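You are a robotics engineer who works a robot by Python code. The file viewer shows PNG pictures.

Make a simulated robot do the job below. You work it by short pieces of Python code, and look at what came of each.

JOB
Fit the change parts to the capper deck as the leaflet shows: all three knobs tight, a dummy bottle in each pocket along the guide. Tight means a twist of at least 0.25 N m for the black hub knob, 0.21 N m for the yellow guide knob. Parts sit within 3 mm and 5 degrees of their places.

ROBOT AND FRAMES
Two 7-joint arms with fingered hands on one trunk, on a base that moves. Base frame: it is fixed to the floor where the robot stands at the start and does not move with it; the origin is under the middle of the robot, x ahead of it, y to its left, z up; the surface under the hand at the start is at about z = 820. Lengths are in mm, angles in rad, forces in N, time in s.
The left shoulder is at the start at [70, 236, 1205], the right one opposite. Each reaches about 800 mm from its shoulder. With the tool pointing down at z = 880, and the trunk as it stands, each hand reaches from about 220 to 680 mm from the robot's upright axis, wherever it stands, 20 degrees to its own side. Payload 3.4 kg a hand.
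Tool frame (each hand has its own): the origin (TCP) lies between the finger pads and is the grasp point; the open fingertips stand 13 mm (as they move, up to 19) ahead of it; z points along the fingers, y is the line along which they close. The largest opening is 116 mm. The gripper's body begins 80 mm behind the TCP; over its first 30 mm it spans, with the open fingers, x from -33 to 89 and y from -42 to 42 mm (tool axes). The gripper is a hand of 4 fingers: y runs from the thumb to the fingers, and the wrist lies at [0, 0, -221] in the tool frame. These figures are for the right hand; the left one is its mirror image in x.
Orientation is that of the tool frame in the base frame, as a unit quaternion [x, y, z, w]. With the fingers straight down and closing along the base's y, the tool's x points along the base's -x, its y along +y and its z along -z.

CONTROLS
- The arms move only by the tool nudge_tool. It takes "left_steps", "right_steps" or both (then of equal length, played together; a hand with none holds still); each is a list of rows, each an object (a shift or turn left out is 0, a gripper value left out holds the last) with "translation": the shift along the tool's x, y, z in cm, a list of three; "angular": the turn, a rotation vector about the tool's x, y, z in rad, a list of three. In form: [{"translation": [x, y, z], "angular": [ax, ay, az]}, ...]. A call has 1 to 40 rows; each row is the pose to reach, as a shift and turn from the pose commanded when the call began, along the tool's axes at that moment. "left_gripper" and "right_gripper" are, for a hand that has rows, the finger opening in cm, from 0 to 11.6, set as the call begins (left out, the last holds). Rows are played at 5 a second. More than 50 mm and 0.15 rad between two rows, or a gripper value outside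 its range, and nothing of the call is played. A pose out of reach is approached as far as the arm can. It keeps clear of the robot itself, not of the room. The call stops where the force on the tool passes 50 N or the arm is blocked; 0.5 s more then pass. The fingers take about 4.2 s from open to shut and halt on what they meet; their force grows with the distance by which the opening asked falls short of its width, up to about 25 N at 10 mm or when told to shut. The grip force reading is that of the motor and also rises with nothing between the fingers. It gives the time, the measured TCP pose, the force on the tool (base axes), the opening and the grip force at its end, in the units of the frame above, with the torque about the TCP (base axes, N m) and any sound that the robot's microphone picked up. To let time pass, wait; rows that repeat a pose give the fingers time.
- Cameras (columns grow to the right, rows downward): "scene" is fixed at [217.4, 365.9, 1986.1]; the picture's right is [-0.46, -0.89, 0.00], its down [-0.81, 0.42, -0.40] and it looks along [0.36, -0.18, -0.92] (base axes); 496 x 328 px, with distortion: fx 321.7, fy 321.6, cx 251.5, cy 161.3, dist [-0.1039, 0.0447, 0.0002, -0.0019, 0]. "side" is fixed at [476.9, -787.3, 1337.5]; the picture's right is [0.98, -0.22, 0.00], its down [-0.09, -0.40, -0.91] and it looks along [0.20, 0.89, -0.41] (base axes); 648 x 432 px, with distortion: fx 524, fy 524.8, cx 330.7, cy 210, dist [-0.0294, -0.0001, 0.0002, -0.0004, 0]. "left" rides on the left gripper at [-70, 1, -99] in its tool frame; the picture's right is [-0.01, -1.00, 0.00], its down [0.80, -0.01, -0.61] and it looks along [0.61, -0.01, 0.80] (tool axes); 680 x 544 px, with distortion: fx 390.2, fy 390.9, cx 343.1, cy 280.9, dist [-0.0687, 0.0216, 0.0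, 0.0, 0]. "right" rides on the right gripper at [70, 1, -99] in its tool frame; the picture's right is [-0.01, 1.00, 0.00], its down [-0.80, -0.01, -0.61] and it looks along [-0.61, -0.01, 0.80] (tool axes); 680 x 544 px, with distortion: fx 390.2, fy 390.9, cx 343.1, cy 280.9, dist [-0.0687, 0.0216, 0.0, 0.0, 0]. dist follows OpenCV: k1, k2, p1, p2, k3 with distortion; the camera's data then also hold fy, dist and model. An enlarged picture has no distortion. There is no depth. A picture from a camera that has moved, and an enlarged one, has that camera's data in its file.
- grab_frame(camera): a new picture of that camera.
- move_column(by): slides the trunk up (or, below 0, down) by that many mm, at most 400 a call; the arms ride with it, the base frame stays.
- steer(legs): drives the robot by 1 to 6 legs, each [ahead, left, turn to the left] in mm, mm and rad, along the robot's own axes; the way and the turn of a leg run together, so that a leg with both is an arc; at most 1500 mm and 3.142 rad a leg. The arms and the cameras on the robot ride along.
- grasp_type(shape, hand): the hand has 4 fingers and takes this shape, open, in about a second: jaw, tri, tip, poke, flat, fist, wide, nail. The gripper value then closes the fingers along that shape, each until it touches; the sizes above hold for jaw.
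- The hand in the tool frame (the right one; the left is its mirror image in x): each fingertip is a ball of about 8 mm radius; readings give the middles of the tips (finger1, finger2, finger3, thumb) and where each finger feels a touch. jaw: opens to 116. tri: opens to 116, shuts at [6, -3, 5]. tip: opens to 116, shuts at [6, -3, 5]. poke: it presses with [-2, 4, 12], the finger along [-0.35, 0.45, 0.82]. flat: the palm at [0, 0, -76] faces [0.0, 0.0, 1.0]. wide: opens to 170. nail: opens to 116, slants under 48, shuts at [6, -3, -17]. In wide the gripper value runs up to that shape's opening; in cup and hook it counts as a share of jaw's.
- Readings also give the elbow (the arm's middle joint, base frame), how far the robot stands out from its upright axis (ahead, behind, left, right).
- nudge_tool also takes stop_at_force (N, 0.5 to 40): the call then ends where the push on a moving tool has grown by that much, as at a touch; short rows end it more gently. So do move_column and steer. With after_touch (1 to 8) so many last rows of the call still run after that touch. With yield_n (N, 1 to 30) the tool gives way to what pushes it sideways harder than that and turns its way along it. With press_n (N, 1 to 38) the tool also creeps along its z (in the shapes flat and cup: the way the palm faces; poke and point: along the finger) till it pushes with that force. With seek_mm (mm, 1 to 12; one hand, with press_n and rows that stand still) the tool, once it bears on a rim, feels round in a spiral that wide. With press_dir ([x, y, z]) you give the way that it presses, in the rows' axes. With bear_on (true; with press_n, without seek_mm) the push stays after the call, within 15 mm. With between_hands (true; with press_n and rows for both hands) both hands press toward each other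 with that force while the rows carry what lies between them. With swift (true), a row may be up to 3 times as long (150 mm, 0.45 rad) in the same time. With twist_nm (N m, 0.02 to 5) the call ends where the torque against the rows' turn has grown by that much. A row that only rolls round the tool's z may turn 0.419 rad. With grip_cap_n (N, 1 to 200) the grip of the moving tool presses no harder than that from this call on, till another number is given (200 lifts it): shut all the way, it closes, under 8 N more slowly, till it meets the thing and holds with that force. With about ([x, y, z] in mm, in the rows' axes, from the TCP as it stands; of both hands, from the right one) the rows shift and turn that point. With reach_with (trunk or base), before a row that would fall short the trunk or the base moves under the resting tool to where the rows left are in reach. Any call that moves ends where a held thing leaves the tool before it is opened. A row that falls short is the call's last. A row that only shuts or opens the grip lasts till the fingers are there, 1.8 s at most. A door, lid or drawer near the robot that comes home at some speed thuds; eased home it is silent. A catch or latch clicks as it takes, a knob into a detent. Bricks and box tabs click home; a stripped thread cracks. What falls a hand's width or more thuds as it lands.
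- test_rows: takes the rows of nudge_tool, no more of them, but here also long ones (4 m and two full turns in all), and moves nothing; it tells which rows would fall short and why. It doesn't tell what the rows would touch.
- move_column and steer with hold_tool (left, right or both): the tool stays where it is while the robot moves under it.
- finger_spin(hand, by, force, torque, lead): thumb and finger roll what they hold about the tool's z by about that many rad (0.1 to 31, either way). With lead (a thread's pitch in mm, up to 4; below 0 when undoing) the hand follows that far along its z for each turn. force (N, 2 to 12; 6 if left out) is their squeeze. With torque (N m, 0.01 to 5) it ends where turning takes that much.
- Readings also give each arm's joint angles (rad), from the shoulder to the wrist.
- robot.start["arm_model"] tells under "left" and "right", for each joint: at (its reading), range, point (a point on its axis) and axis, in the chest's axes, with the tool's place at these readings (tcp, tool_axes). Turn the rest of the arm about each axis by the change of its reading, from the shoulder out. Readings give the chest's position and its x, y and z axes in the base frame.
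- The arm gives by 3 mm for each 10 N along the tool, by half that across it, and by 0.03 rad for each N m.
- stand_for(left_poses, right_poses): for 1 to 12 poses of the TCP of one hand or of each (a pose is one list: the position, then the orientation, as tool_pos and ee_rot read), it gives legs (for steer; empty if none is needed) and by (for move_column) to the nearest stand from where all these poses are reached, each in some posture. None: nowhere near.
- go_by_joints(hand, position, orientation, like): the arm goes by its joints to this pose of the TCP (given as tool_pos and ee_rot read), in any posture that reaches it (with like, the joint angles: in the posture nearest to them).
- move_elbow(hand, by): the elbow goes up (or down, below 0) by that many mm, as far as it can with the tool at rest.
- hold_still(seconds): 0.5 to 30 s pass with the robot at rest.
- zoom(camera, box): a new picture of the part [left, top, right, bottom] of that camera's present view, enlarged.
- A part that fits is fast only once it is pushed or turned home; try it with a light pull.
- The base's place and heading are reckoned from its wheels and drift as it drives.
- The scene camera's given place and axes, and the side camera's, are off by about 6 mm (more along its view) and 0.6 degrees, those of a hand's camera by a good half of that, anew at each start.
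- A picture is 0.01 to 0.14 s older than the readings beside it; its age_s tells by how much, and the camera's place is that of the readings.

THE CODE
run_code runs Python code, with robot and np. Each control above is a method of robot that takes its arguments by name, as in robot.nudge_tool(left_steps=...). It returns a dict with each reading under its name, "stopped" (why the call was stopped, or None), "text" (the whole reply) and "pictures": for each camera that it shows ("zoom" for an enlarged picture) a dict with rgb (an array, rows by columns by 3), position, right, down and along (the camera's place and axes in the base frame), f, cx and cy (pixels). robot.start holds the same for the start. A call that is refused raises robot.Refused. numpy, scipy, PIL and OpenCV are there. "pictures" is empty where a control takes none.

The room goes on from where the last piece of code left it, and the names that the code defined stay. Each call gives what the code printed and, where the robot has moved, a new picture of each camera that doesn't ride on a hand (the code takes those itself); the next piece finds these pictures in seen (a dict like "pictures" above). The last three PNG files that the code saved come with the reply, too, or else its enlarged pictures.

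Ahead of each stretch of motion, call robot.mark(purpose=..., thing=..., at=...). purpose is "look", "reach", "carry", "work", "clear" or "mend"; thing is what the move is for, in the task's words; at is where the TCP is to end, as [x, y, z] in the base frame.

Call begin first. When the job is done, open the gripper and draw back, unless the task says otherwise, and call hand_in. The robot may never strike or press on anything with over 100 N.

Request:
begin()

```text
The code runs in /workdir/runs/start0.
time: 0.0
left_tool_pos: [510.9, 251.5, 1186.4]
left_ee_rot: [0.0, 1.0, 0.0, -0.001]
left_ft_force: [0.0, -0.1, -0.9]
left_wrist_torque: [-0.01, 0.02, -0.01]
left_opening: 115.8
left_gripper_force: 0.0
left_shape: jaw
left_fingertips: [[-19.0, 65.7, 4.2], [19.3, 66.2, 5.1], [19.3, -66.4, 4.6], [-18.5, -65.9, 5.2]]
left_joint angles: [1.869, 0.747, -1.361, 1.375, -1.422, 2.012, -0.885]
left_elbow: [277.6, 398.3, 1276.6]
right_tool_pos: [500.8, -104.4, 1151.1]
right_ee_rot: [0.0, 1.0, 0.0, 0.0]
right_ft_force: [0.1, 0.6, 0.1]
right_wrist_torque: [0.02, 0.03, -0.01]
right_opening: 115.7
right_gripper_force: 0.0
right_shape: jaw
right_fingertips: [[18.1, 66.5, 5.6], [-18.8, 65.5, 5.4], [-18.6, -66.2, 5.3], [19.3, -66.2, 5.3]]
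right_joint angles: [1.672, 0.417, -1.178, 1.415, 1.599, -2.012, -0.55]
right_elbow: [328.7, -321.4, 1241.7]
trunk travel left (down, up): [-712.0, 228.0]
robot x, y, heading: [0.7, -0.4, 0.001]
stands out: [607.0, 263.0, 472.0, 397.0]
chest position: [5.3, -0.5, 1204.3]
chest axes: [[1.0, 0.0, -0.0033], [0.0, 1.0, -0.0005], [0.0033, 0.0005, 1.0]]
at 0 s; pictures: scene, side
```

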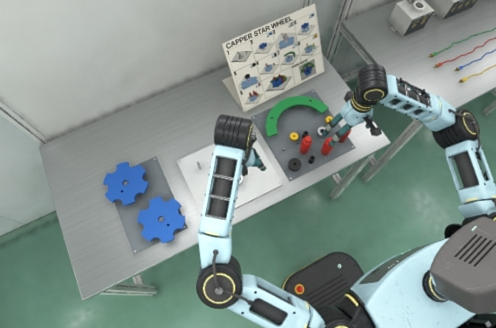

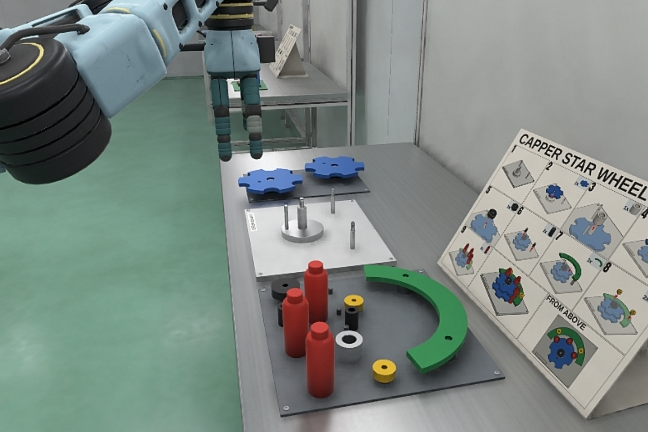

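```python
print(robot.start.keys())
from PIL import Image
def save(p,name):
    Image.fromarray(np.asarray(p['rgb']).astype('uint8')).save(name)
r=robot.zoom(camera='scene',box=[215,0,335,115]); z=r['pictures']['zoom']; print(z['rgb'].shape, {k:v for k,v in z.items() if k!='rgb'}); save(z,'a.png')
r=robot.zoom(camera='side',box=[430,120,648,420]); z=r['pictures']['zoom']; save(z,'b.png');print(z['rgb'].shape)
r=robot.grab_frame(camera='right'); save(r['pictures']['right'],'c.png')
print(robot.start['arm_model'])
```

```text
dict_keys(['stopped', 'text', 'time', 'left_tool_pos', 'left_ee_rot', 'left_ft_force', 'left_wrist_torque', 'left_opening', 'left_gripper_force', 'left_shape', 'left_fingertips', 'left_joint angles', 'left_elbow', 'right_tool_pos', 'right_ee_rot', 'right_ft_force', 'right_wrist_torque', 'right_opening', 'right_gripper_force', 'right_shape', 'right_fingertips', 'right_joint angles', 'right_elbow', 'trunk travel left (down, up)', 'robot x, y, heading', 'stands out', 'chest position', 'chest axes', 'pictures', 'arm_model'])
(324, 496, 3) {'position': array([ 217.4,  365.9, 1986.1]), 'right': array([-0.4591, -0.8884,  0.    ]), 'down': array([-0.814 ,  0.4207, -0.4005]), 'along': array([ 0.3558, -0.1839, -0.9163]), 'f': 868.4, 'cx': 181.5, 'cy': 449.6, 'age_s': 0.04}
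(436, 648, 3)
{'left': {'at': [1.86942, 0.74683, -1.36171, 1.37584, -1.42175, 2.01184, -0.88418], 'range': [[-1.15192, 2.96706], [-0.40143, 2.56563], [-2.56563, 2.56563], [0.03491, 2.51327], [-2.86234, 2.86234], [-2.00713, 2.00713], [-3.00197, 3.00197]], 'point': [[66.0, 168.6, 0.4], [66.0, 235.5, 0.4], [123.5, 291.2, 18.4], [274.1, 400.6, 71.6], [358.4, 368.1, 117.3], [502.3, 249.9, 206.1], [502.6, 249.9, 151.1]], 'axis': [[0.0, -1.0, -0.0005], [-0.2974, -0.0005, 0.9548], [-0.7006, -0.6792, -0.2186], [0.4255, -0.1519, -0.8921], [-0.6976, 0.5729, -0.4303], [0.6332, 0.774, 0.0038], [-0.0054, -0.0005, 1.0]], 'slides': [False, False, False, False, False, False, False], 'tcp': [503.5, 250.0, -15.3], 'tool_axes': [[-1.0, -0.0008, -0.0054], [-0.0008, 1.0, 0.0005], [0.0054, 0.0005, -1.0]]}, 'right': {'at': [1.6729, 0.41801, -1.1781, 1.41546, 1.59837, -2.01219, -0.54908], 'range': [[-1.15192, 2.96706], [-0.40143, 2.56563], [-2.56563, 2.56563], [0.03491, 2.51327], [-2.86234, 2.86234], [-2.00713, 2.00713], [-3.00197, 3.00197]], 'point': [[66.0, -169.8, 0.2], [66.0, -236.7, 0.2], [140.6, -270.0, 8.1], [324.2, -323.5, 38.5], [394.0, -263.9, 81.1], [490.9, -104.8, 169.9], [491.2, -104.7, 114.9]], 'axis': [[0.0, -1.0, -0.0005], [0.1052, 0.0005, -0.9945], [0.9088, -0.406, 0.0959], [-0.2516, -0.3502, 0.9022], [0.4694, 0.7711, 0.4302], [0.853, -0.5218, 0.0047], [0.0058, 0.0004, -1.0]], 'slides': [False, False, False, False, False, False, False], 'tcp': [492.2, -104.7, -51.5], 'tool_axes': [[-1.0, 0.0, -0.0058], [0.0, 1.0, 0.0004], [0.0058, 0.0004, -1.0]]}}
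at 0 s; pictures: a.png, b.png, c.png
```

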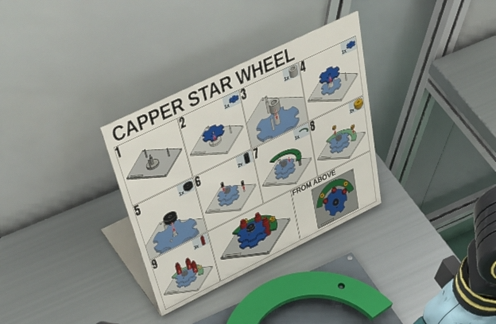

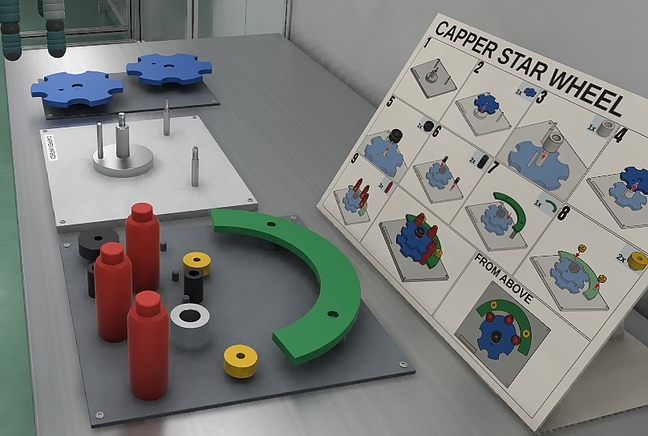

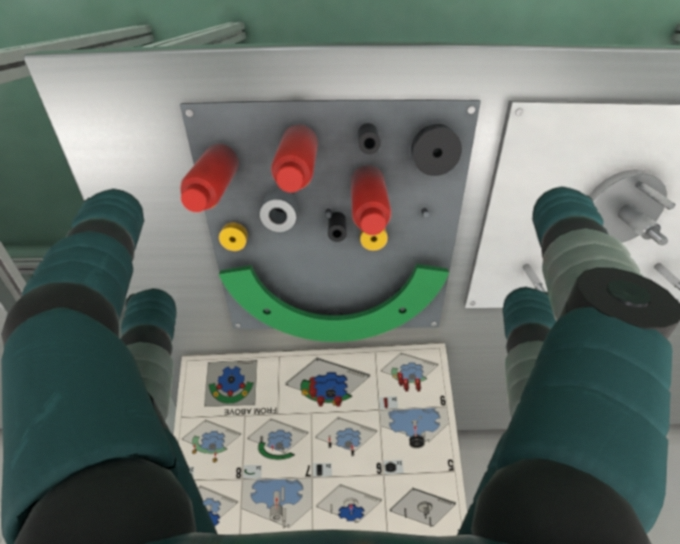

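```python
import cv2
def zoom(cam,box,name=None,rot=False,up=1):
    r=robot.zoom(camera=cam,box=box); z=r['pictures']['zoom']
    if name:
        im=np.asarray(z['rgb']).astype('uint8')
        if rot: im=im[::-1,::-1]
        if up!=1: im=cv2.resize(im,None,fx=up,fy=up,interpolation=cv2.INTER_CUBIC)
        Image.fromarray(im).save(name)
    return z
z=zoom('right',[170,340,330,470],'a.png',rot=True,up=1.5)
z=zoom('right',[310,340,470,470],'b.png',rot=True,up=1.5)
z=zoom('right',[190,400,470,544],'c.png',rot=True,up=1.5)
```

```text
at 0 s; pictures: a.png, b.png, c.png
```

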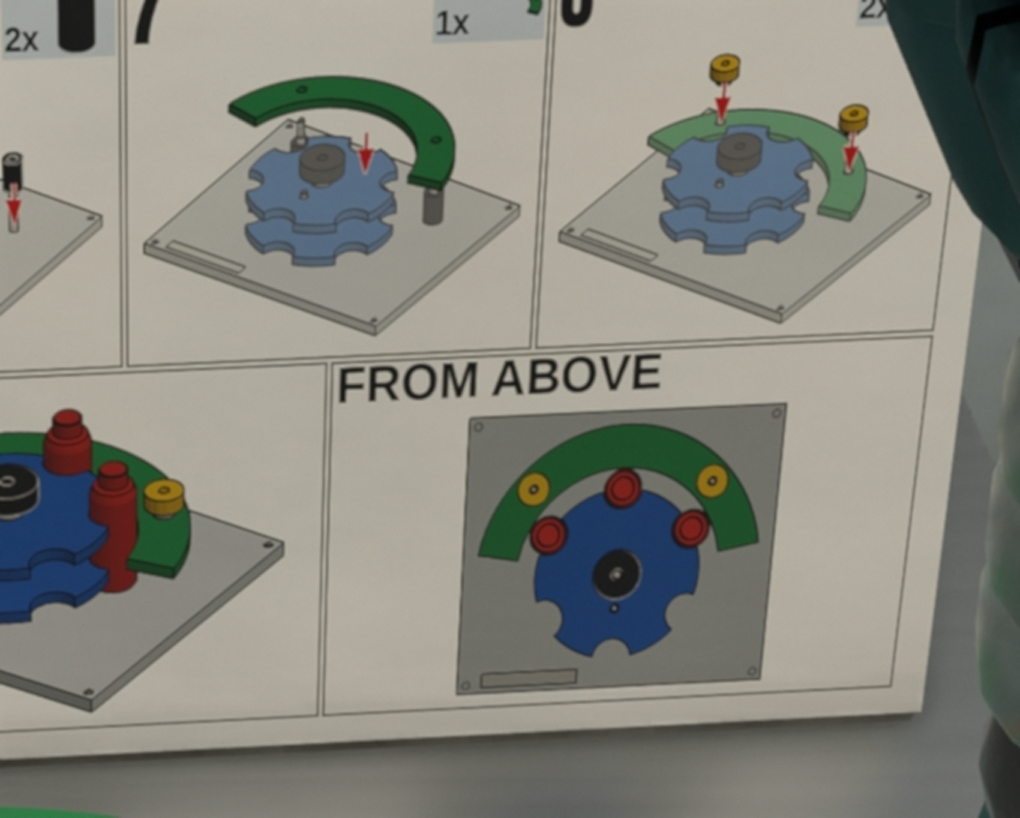

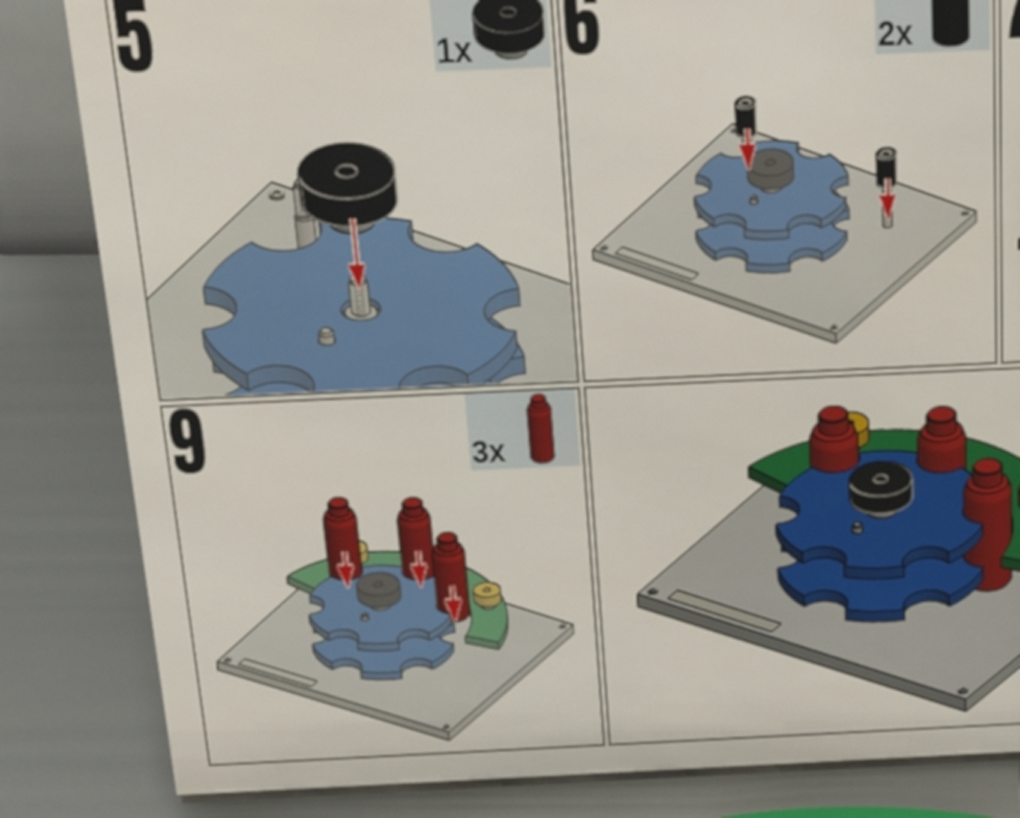

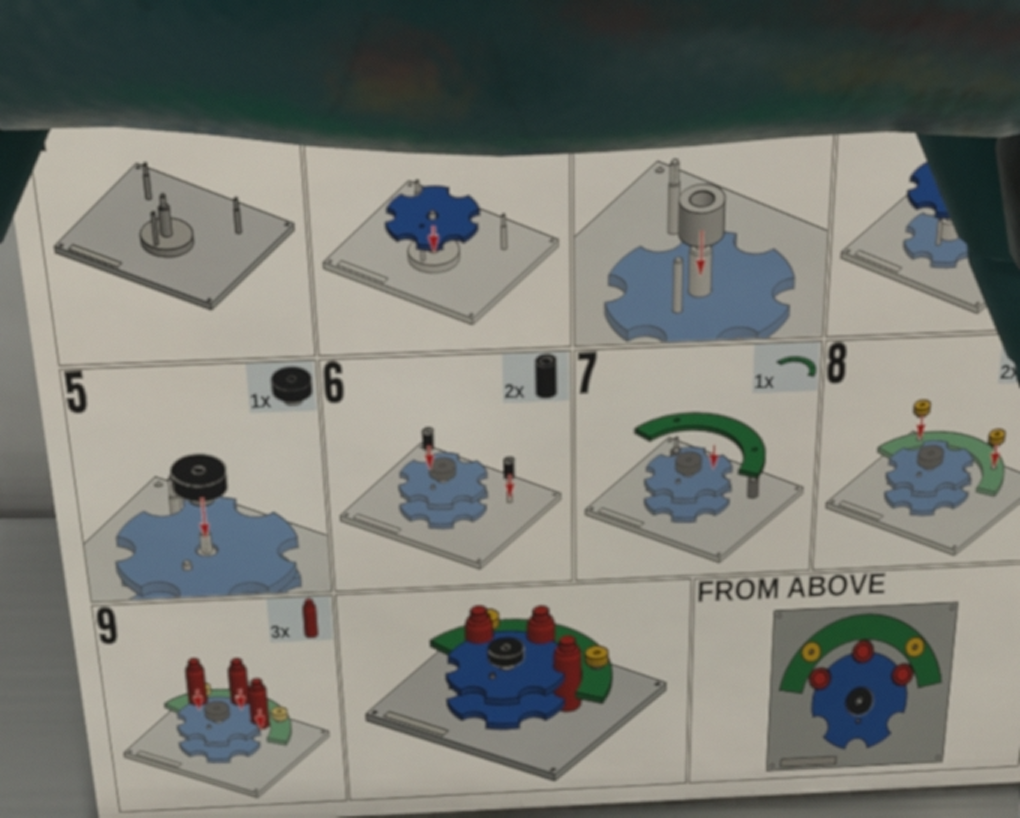

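```python
r=robot.grab_frame(camera='left'); pl0=r['pictures']['left']; save(pl0,'a.png'); print({k:v for k,v in pl0.items() if k!='rgb'})
z=zoom('side',[220,140,410,285],'b.png',up=1.6)
z=zoom('side',[255,245,505,420],'c.png',up=1.6)
```

```text
{'position': array([ 581.9,  251.6, 1284.3]), 'right': array([ 8.5e-03, -1.0e+00,  8.0e-04]), 'down': array([-0.7937, -0.0063,  0.6084]), 'along': array([-0.6083, -0.0059, -0.7937]), 'f': 390.2, 'cx': 343.1, 'cy': 280.9, 'fy': 390.9, 'dist': array([-0.0687,  0.0216,  0.    ,  0.    ,  0.    ]), 'model': 'radial', 'age_s': 0.043}
at 0 s; pictures: a.png, b.png, c.png
```

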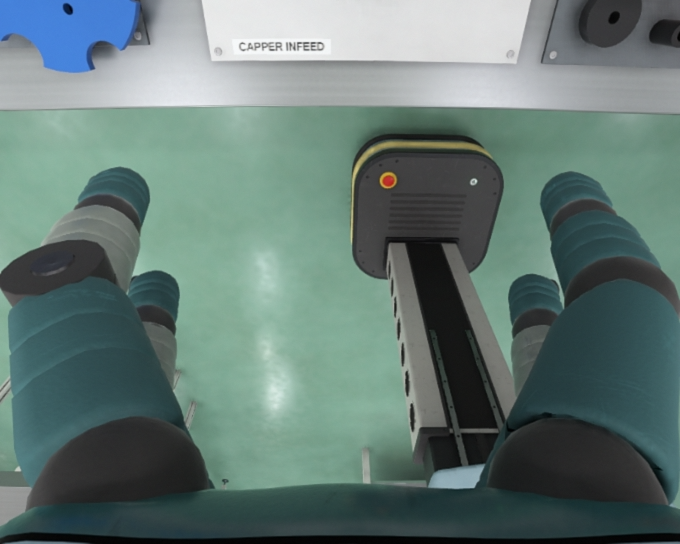

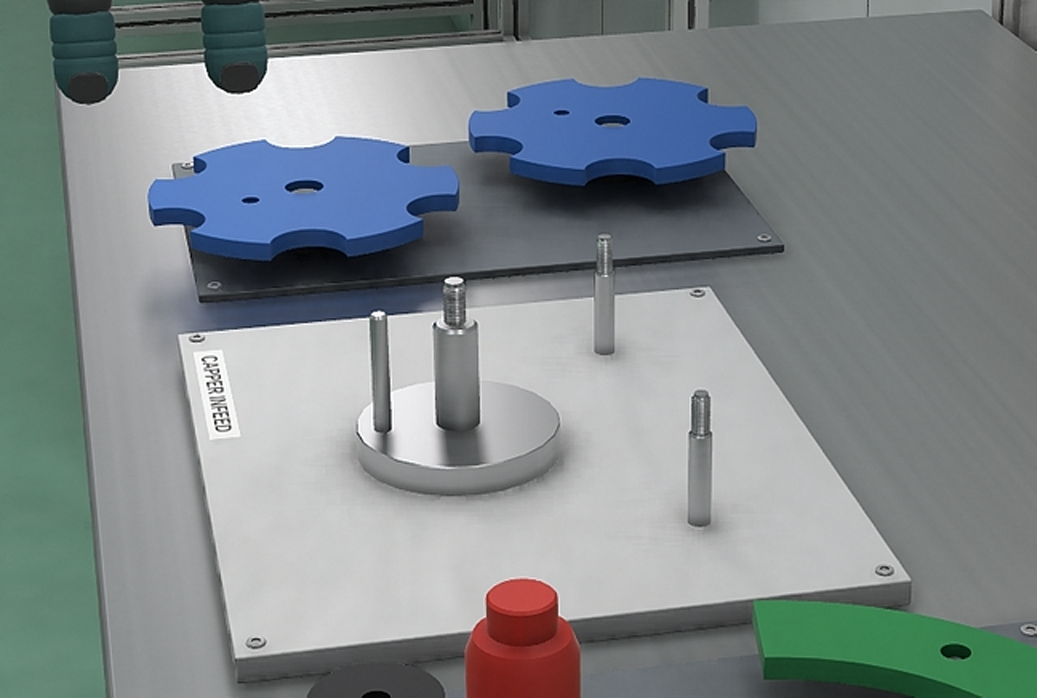

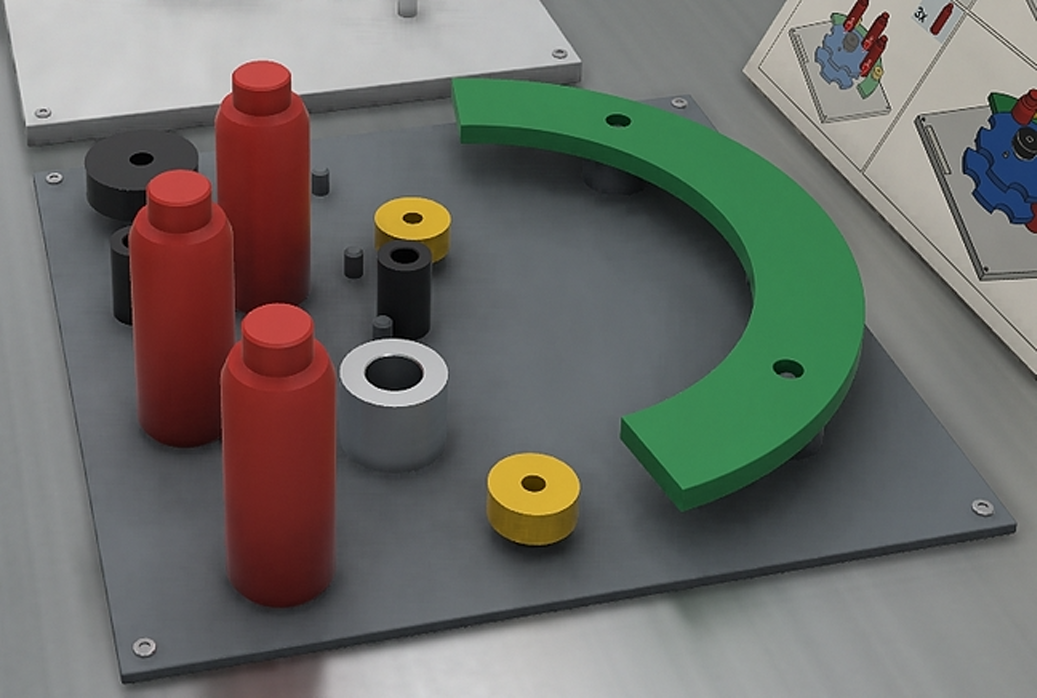

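```python
Z={}
Z['sc_plates']=zoom('scene',[85,150,205,255],'a.png',up=2)
Z['sc_tray']=zoom('scene',[250,85,365,185],'b.png',up=2)
Z['r_tray']=zoom('right',[170,90,490,346],'c.png',up=1.5)
for k in Z: print(k,Z[k]['rgb'].shape,{a:b for a,b in Z[k].items() if a!='rgb'})
```

```text
sc_plates (324, 496, 3) {'position': array([ 217.4,  365.9, 1986.1]), 'right': array([-0.4591, -0.8884,  0.    ]), 'down': array([-0.814 ,  0.4207, -0.4005]), 'along': array([ 0.3558, -0.1839, -0.9163]), 'f': 963.7, 'cx': 574.6, 'cy': 34.6, 'age_s': 0.04}
sc_tray (324, 496, 3) {'position': array([ 217.4,  365.9, 1986.1]), 'right': array([-0.4591, -0.8884,  0.    ]), 'down': array([-0.814 ,  0.4207, -0.4005]), 'along': array([ 0.3558, -0.1839, -0.9163]), 'f': 1024.4, 'cx': 65.7, 'cy': 247.7, 'age_s': 0.04}
r_tray (545, 680, 3) {'position': array([ 428.1, -102.5, 1249.8]), 'right': array([8.1e-03, 1.0e+00, 1.0e-04]), 'down': array([ 0.796 , -0.0065,  0.6053]), 'along': array([ 0.6053, -0.0049, -0.7959]), 'f': 808.1, 'cx': 368.3, 'cy': 407.1, 'age_s': 0.035}
at 0 s; pictures: a.png, b.png, c.png
```

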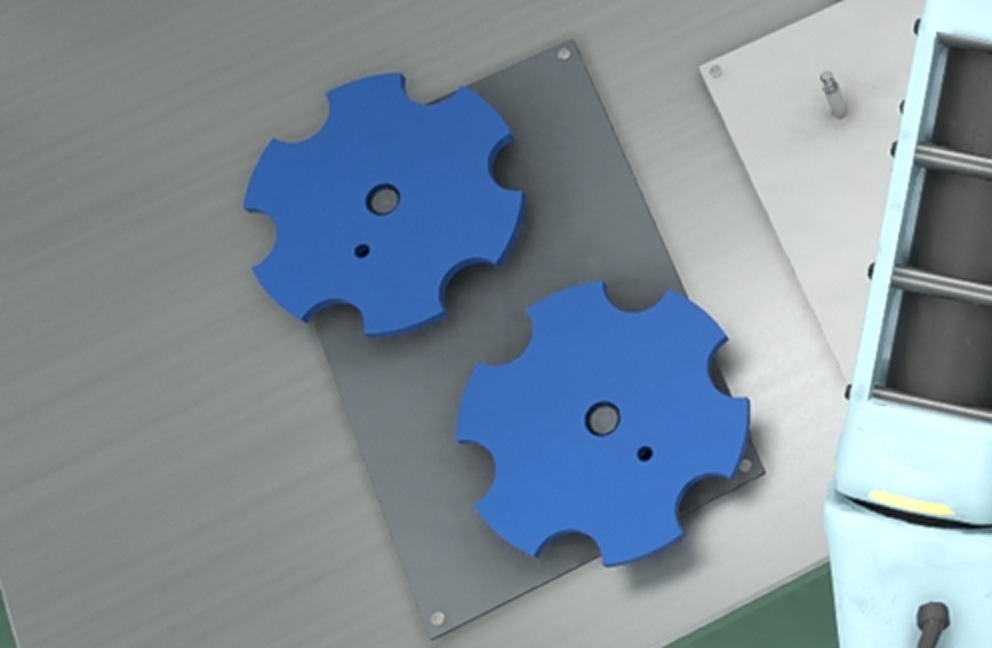

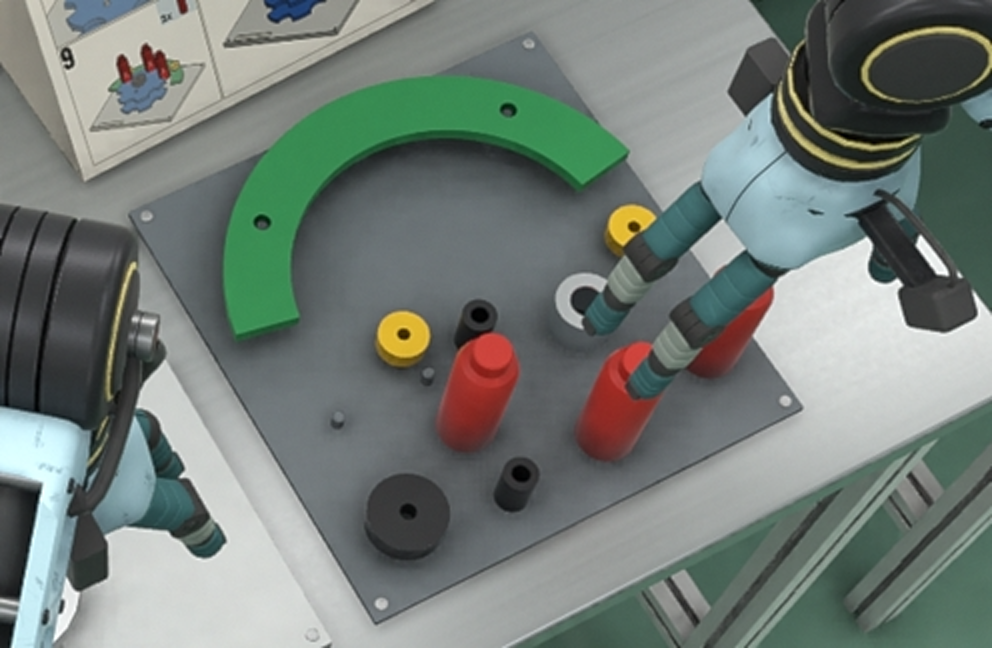

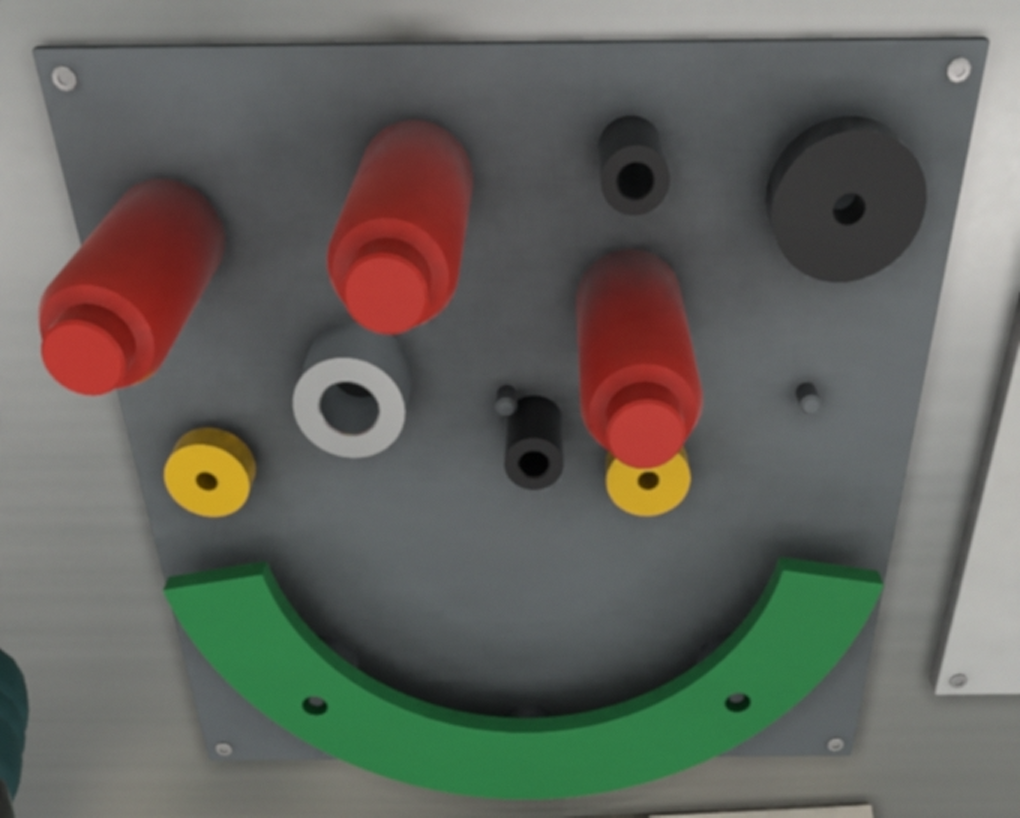

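```python
Z['sd_deck']=zoom('side',[220,140,410,285])
Z['sd_tray']=zoom('side',[255,245,505,420])
def ray(p,u,v):
    x=(u-p['cx'])/p['f']; y=(v-p['cy'])/p.get('fy',p['f'])
    if 'dist' in p and p['dist'] is not None:
        K=np.array([[p['f'],0,p['cx']],[0,p.get('fy',p['f']),p['cy']],[0,0,1]])
        x,y=cv2.undistortPoints(np.array([[[u,v]]],float),K,np.array(p['dist'],float))[0,0]
    d=np.array(p['along'])+x*np.array(p['right'])+y*np.array(p['down'])
    return np.array(p['position'],float),d/np.linalg.norm(d)
def proj(p,X):
    X=np.atleast_2d(X).astype(float)-np.array(p['position'])
    zc=X@np.array(p['along']); x=X@np.array(p['right'])/zc; y=X@np.array(p['down'])/zc
    if 'dist' in p and p['dist'] is not None:
        k1,k2,p1,p2,k3=p['dist']; r2=x*x+y*y; s=1+k1*r2+k2*r2**2+k3*r2**3
        x,y=x*s+2*p1*x*y+p2*(r2+2*x*x), y*s+p1*(r2+2*y*y)+2*p2*x*y
    return np.c_[p['cx']+p['f']*x,p['cy']+p.get('fy',p['f'])*y].squeeze()
def tri(obs):
    A=np.zeros((3,3));b=np.zeros(3); rs=[ray(*o) for o in obs]
    for o,d in rs:
        M=np.eye(3)-np.outer(d,d);A+=M;b+=M@o
    X=np.linalg.solve(A,b)
    return X,[round(float(np.linalg.norm(np.cross(X-o,d))),1) for o,d in rs]
def onz(p,u,v,z):
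    o,d=ray(p,u,v); return o+d*(z-o[2])/d[2]
def U(k,u,v,s): return (Z[k],(u+.5)/s-.5,(v+.5)/s-.5)
np.set_printoptions(precision=1,suppress=True,linewidth=150)
P={
'plateA_c':[U('sc_plates',602,418,2),U('sd_deck',304,186,1.6)],
'plateA_p':[U('sc_plates',645,453,2),U('sd_deck',250,200,1.6),(pl0,68,9)],
'plateB_c':[U('sc_plates',383,199,2),U('sd_deck',612,120,1.6)],
'plateB_p':[U('sc_plates',362,251,2),U('sd_deck',561,112,1.6)],
'studL':[U('sc_plates',826,76,2),U('sd_deck',604,236,1.6)],
'hubknob':[U('sc_tray',408,511,2),U('sd_tray',141,158,1.6),U('r_tray',849,209,1.5),(pl0,615,18)],
'yel1':[U('sc_tray',403,333,2),U('sd_tray',412,217,1.6),U('r_tray',648,480,1.5)],
'yel2':[U('sc_tray',634,227,2),U('sd_tray',533,483,1.6),U('r_tray',206,481,1.5)],
'slv1':[U('sc_tray',521,473,2),U('r_tray',635,180,1.5)],
'slv2':[U('sc_tray',480,315,2),U('sd_tray',404,255,1.6),U('r_tray',533,463,1.5)],
'spacer':[U('sd_tray',394,372,1.6),U('r_tray',349,408,1.5)],
'gh1':[U('sc_tray',262,222,2),U('sd_tray',617,120,1.6),U('r_tray',737,702,1.5)],
'gh2':[U('sc_tray',508,110,2),U('sd_tray',788,368,1.6),U('r_tray',314,706,1.5)],
'bot1':[U('sc_tray',492,351,2),U('sd_tray',261,74,1.6),U('r_tray',645,433,1.5)],
'bot2':[U('sd_tray',179,186,1.6),U('r_tray',386,292,1.5)],
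'bot3':[U('sd_tray',278,324,1.6),U('r_tray',83,356,1.5)],
'tr_nl':[U('sc_tray',381,603,2),U('sd_tray',54,177,1.6),U('r_tray',959,69,1.5),(pl0,553,55)],
'tr_nr':[U('sc_tray',785,400,2),U('sd_tray',144,647,1.6),U('r_tray',63,78,1.5)],
'tr_fl':[U('sc_tray',147,216,2),U('sd_tray',679,102,1.6),U('r_tray',836,745,1.5)],
'tr_fr':[U('sc_tray',529,43,2),U('sd_tray',982,507,1.6),U('r_tray',223,749,1.5)],
'dk_nr':[U('sc_tray',312,634,2),U('sd_deck',255,641,1.6),(pl0,511,54)],
'dk_fr':[U('sd_deck',884,569,1.6),U('r_tray',958,680,1.5)],
'dk_fl':[U('sd_deck',697,292,1.6),U('sc_plates',715,71,2)],
'dk_nl':[U('sd_deck',196,338,1.6),(pl0,218,51)],
}
X0={}
for k,o in P.items():
    X0[k],e=tri(o); print(k,X0[k],e)
Z['r_deck']=zoom('right',[490,130,680,310],'a.png',up=1.5)
```

```text
plateA_c [605.2 532.2 847.6] [2.6, 2.6]
plateA_p [572.4 515.  847.7] [4.4, 1.1, 3.4]
plateB_c [797.5 604.3 848.4] [3.1, 3.1]
plateB_p [771.1 626.7 847.8] [3.0, 3.0]
studL [729.8 326.1 887. ] [2.7, 2.7]
hubknob [568.5  -6.5 850.2] [4.7, 1.7, 2.8, 2.3]
yel1 [677.7 -66.8 841.5] [4.8, 2.2, 2.7]
yel2 [ 676.1 -239.   842.5] [4.6, 1.9, 2.9]
slv1 [558.2 -77.  854.5] [3.7, 3.7]
slv2 [ 662.  -111.4  854.4] [4.3, 1.8, 2.6]
spacer [ 638.3 -178.9  850.7] [0.7, 0.7]
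gh1 [785.5 -23.7 850.4] [4.6, 2.8, 2.1]
gh2 [ 785.6 -209.   851.5] [4.6, 2.5, 2.7]
bot1 [610.9 -75.7 924.4] [4.0, 1.6, 2.5]
bot2 [ 563.6 -150.4  924.4] [1.0, 1.0]
bot3 [ 582.2 -240.   925.2] [1.1, 1.1]
tr_nl [532.2  30.  822.7] [4.7, 1.6, 3.2, 1.9]
tr_nr [ 533.2 -265.3  822.9] [4.9, 1.2, 3.7]
tr_fl [839.2  31.9 821.4] [4.4, 2.8, 1.7]
tr_fr [ 839.1 -264.5  823. ] [5.4, 2.9, 3.1]
dk_nr [533.2  77.7 829.4] [4.1, 2.3, 2.3]
dk_fr [790.8  80.2 827.4] [0.2, 0.2]
dk_fl [794.  387.2 826.8] [3.3, 3.3]
dk_nl [530.5 380.5 826.9] [0.2, 0.2]
at 0 s; pictures: a.png
```

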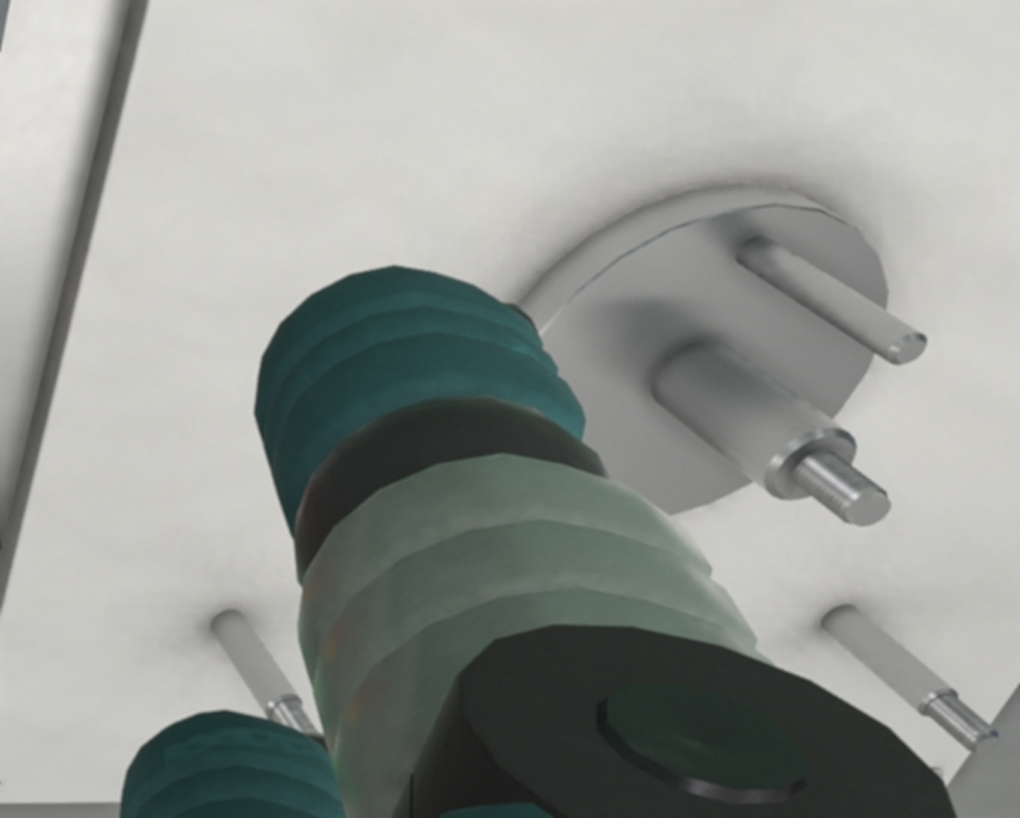

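```python
Z['sd_hub']=zoom('side',[265,180,373,252],'a.png',up=1.6)
Z['sd_pl']=zoom('side',[232,135,372,215],'b.png',up=1.6)
Z['l_pl']=zoom('left',[0,0,160,128],'c.png',up=1.5)
```

```text
at 0 s; pictures: a.png, b.png, c.png
```

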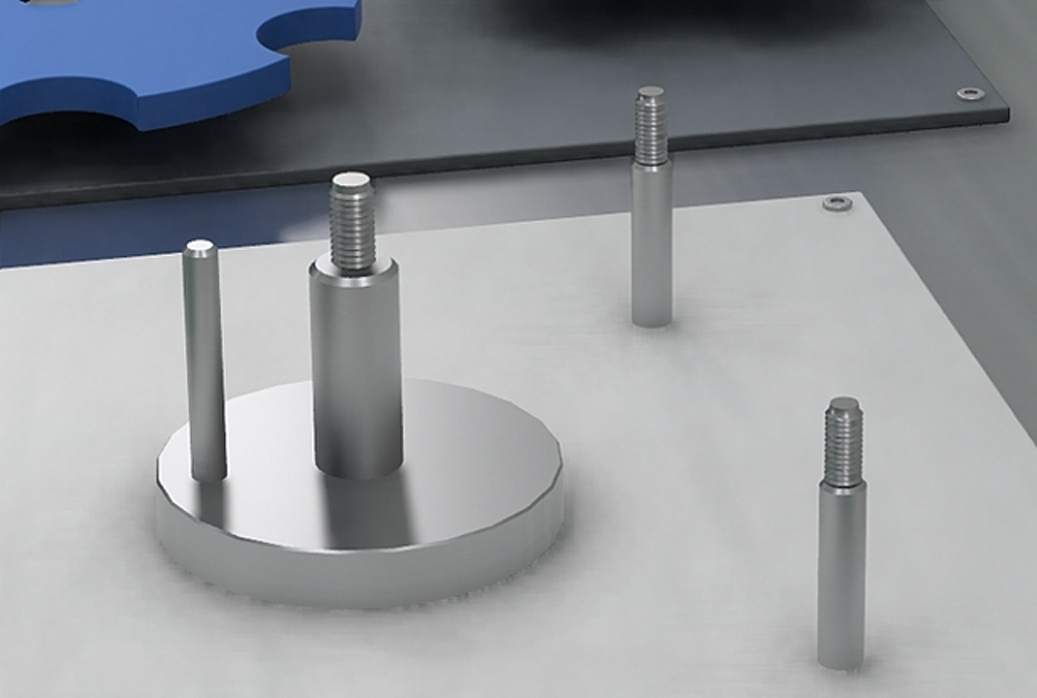

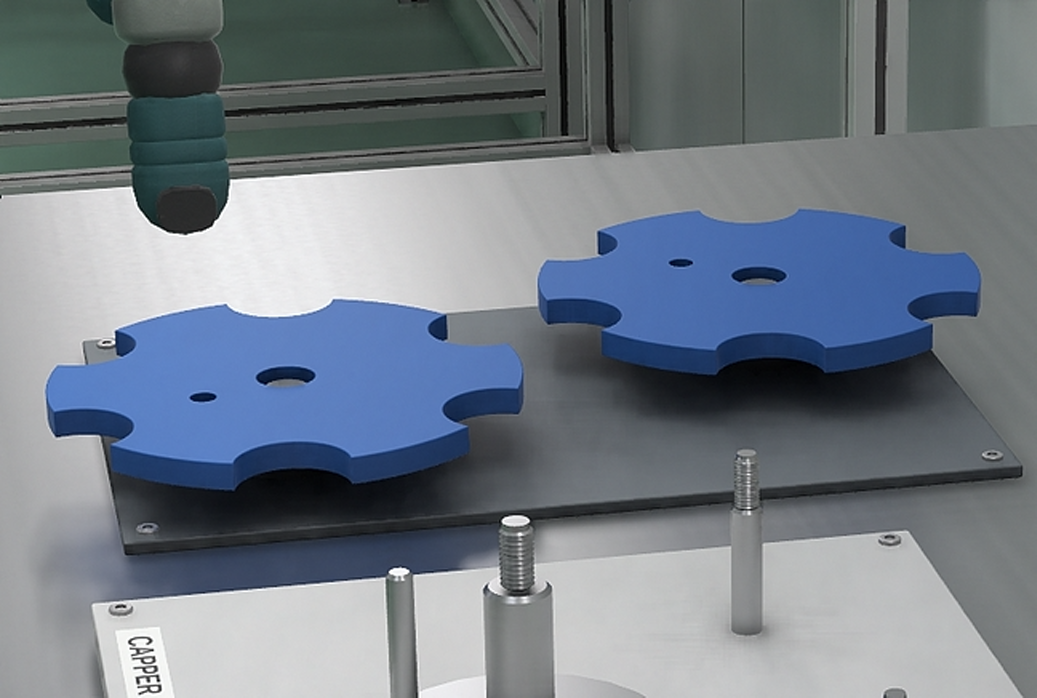

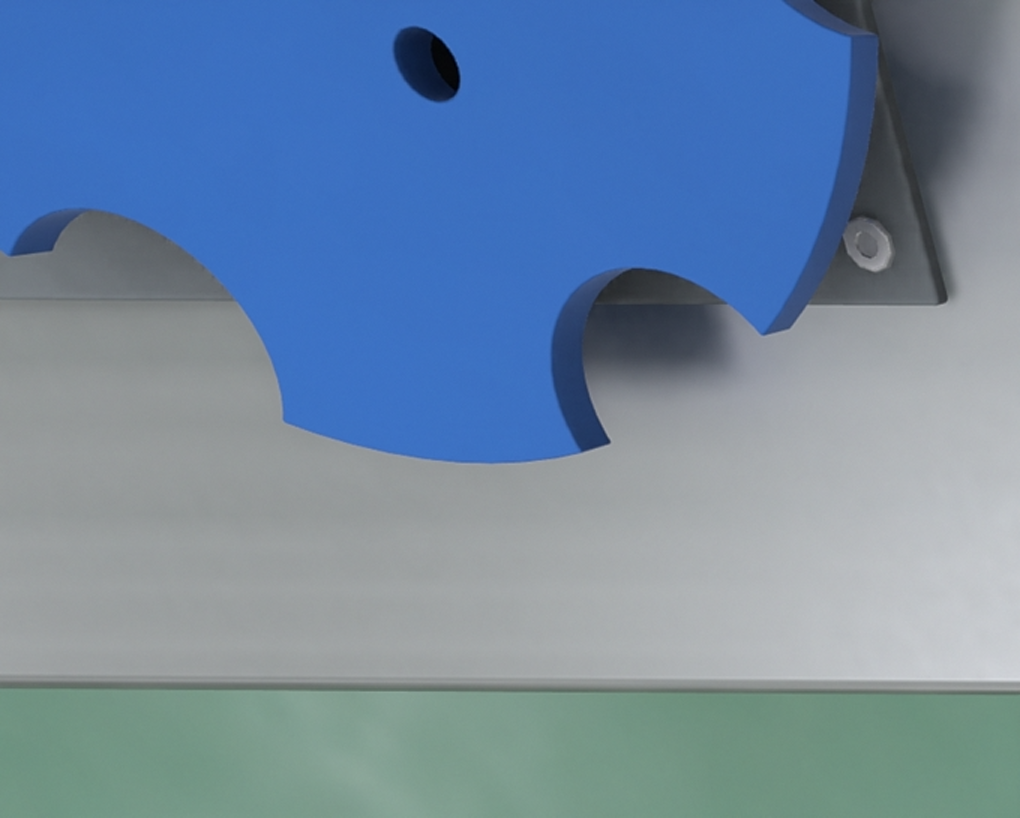

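```python
from scipy.optimize import least_squares
from scipy.spatial.transform import Rotation as Rot
Z['l0']=pl0
CAM={'sc':'scene','sd':'side','r':'right','l':'left','l0':'left'}
def camof(k): return CAM[k.split('_')[0]]
OBS={}
def ob(name,k,u,v,s): OBS.setdefault(name,[]).append((k,(u+.5)/s-.5,(v+.5)/s-.5))
inv={id(v):k for k,v in Z.items()}
for n,o in P.items():
    for p,u,v in o:
        k=inv[id(p)]
        if k=='l0' or (k=='sd_deck' and n[:5] in('plate','studL')): continue
        OBS.setdefault(n,[]).append((k,u,v))
ob('plateA_c','sd_pl',286,376,1.6);ob('plateA_p','sd_pl',202.5,397,1.6);ob('plateB_c','sd_pl',758.5,275,1.6);ob('plateB_p','sd_pl',680.5,262.5,1.6)
ob('plateA_p','l_pl',426.5,64,1.5)
ob('studL','sd_hub',650.5,91,1.6);ob('studR','sd_hub',844,404,1.6);ob('hub','sd_hub',351,179,1.6);ob('pin','sd_hub',200,245,1.6)
ob('hub','r_deck',868,507,1.5);ob('pin','r_deck',909,349,1.5);ob('studL','r_deck',987,742,1.5)
ob('pt_nr','l_pl',868,243,1.5);ob('pt_nr','sd_pl',147,527,1.6);ob('pt_nr','sc_plates',745,466,2)
ob('pt_fr','sd_pl',992,455,1.6);ob('pt_fr','sc_plates',564,53,2)
ob('pt_nl','sd_pl',106,343,1.6);ob('pt_nl','sc_plates',437,619,2)
Z['l_dk']=zoom('left',[190,0,350,128],'a.png',up=1.5)
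Z['l_tr']=zoom('left',[490,0,680,152],'b.png',up=1.5)
Z['r_dk2']=zoom('right',[400,80,560,208],'c.png',up=1.5)
```

```text
at 0 s; pictures: a.png, b.png, c.png
```

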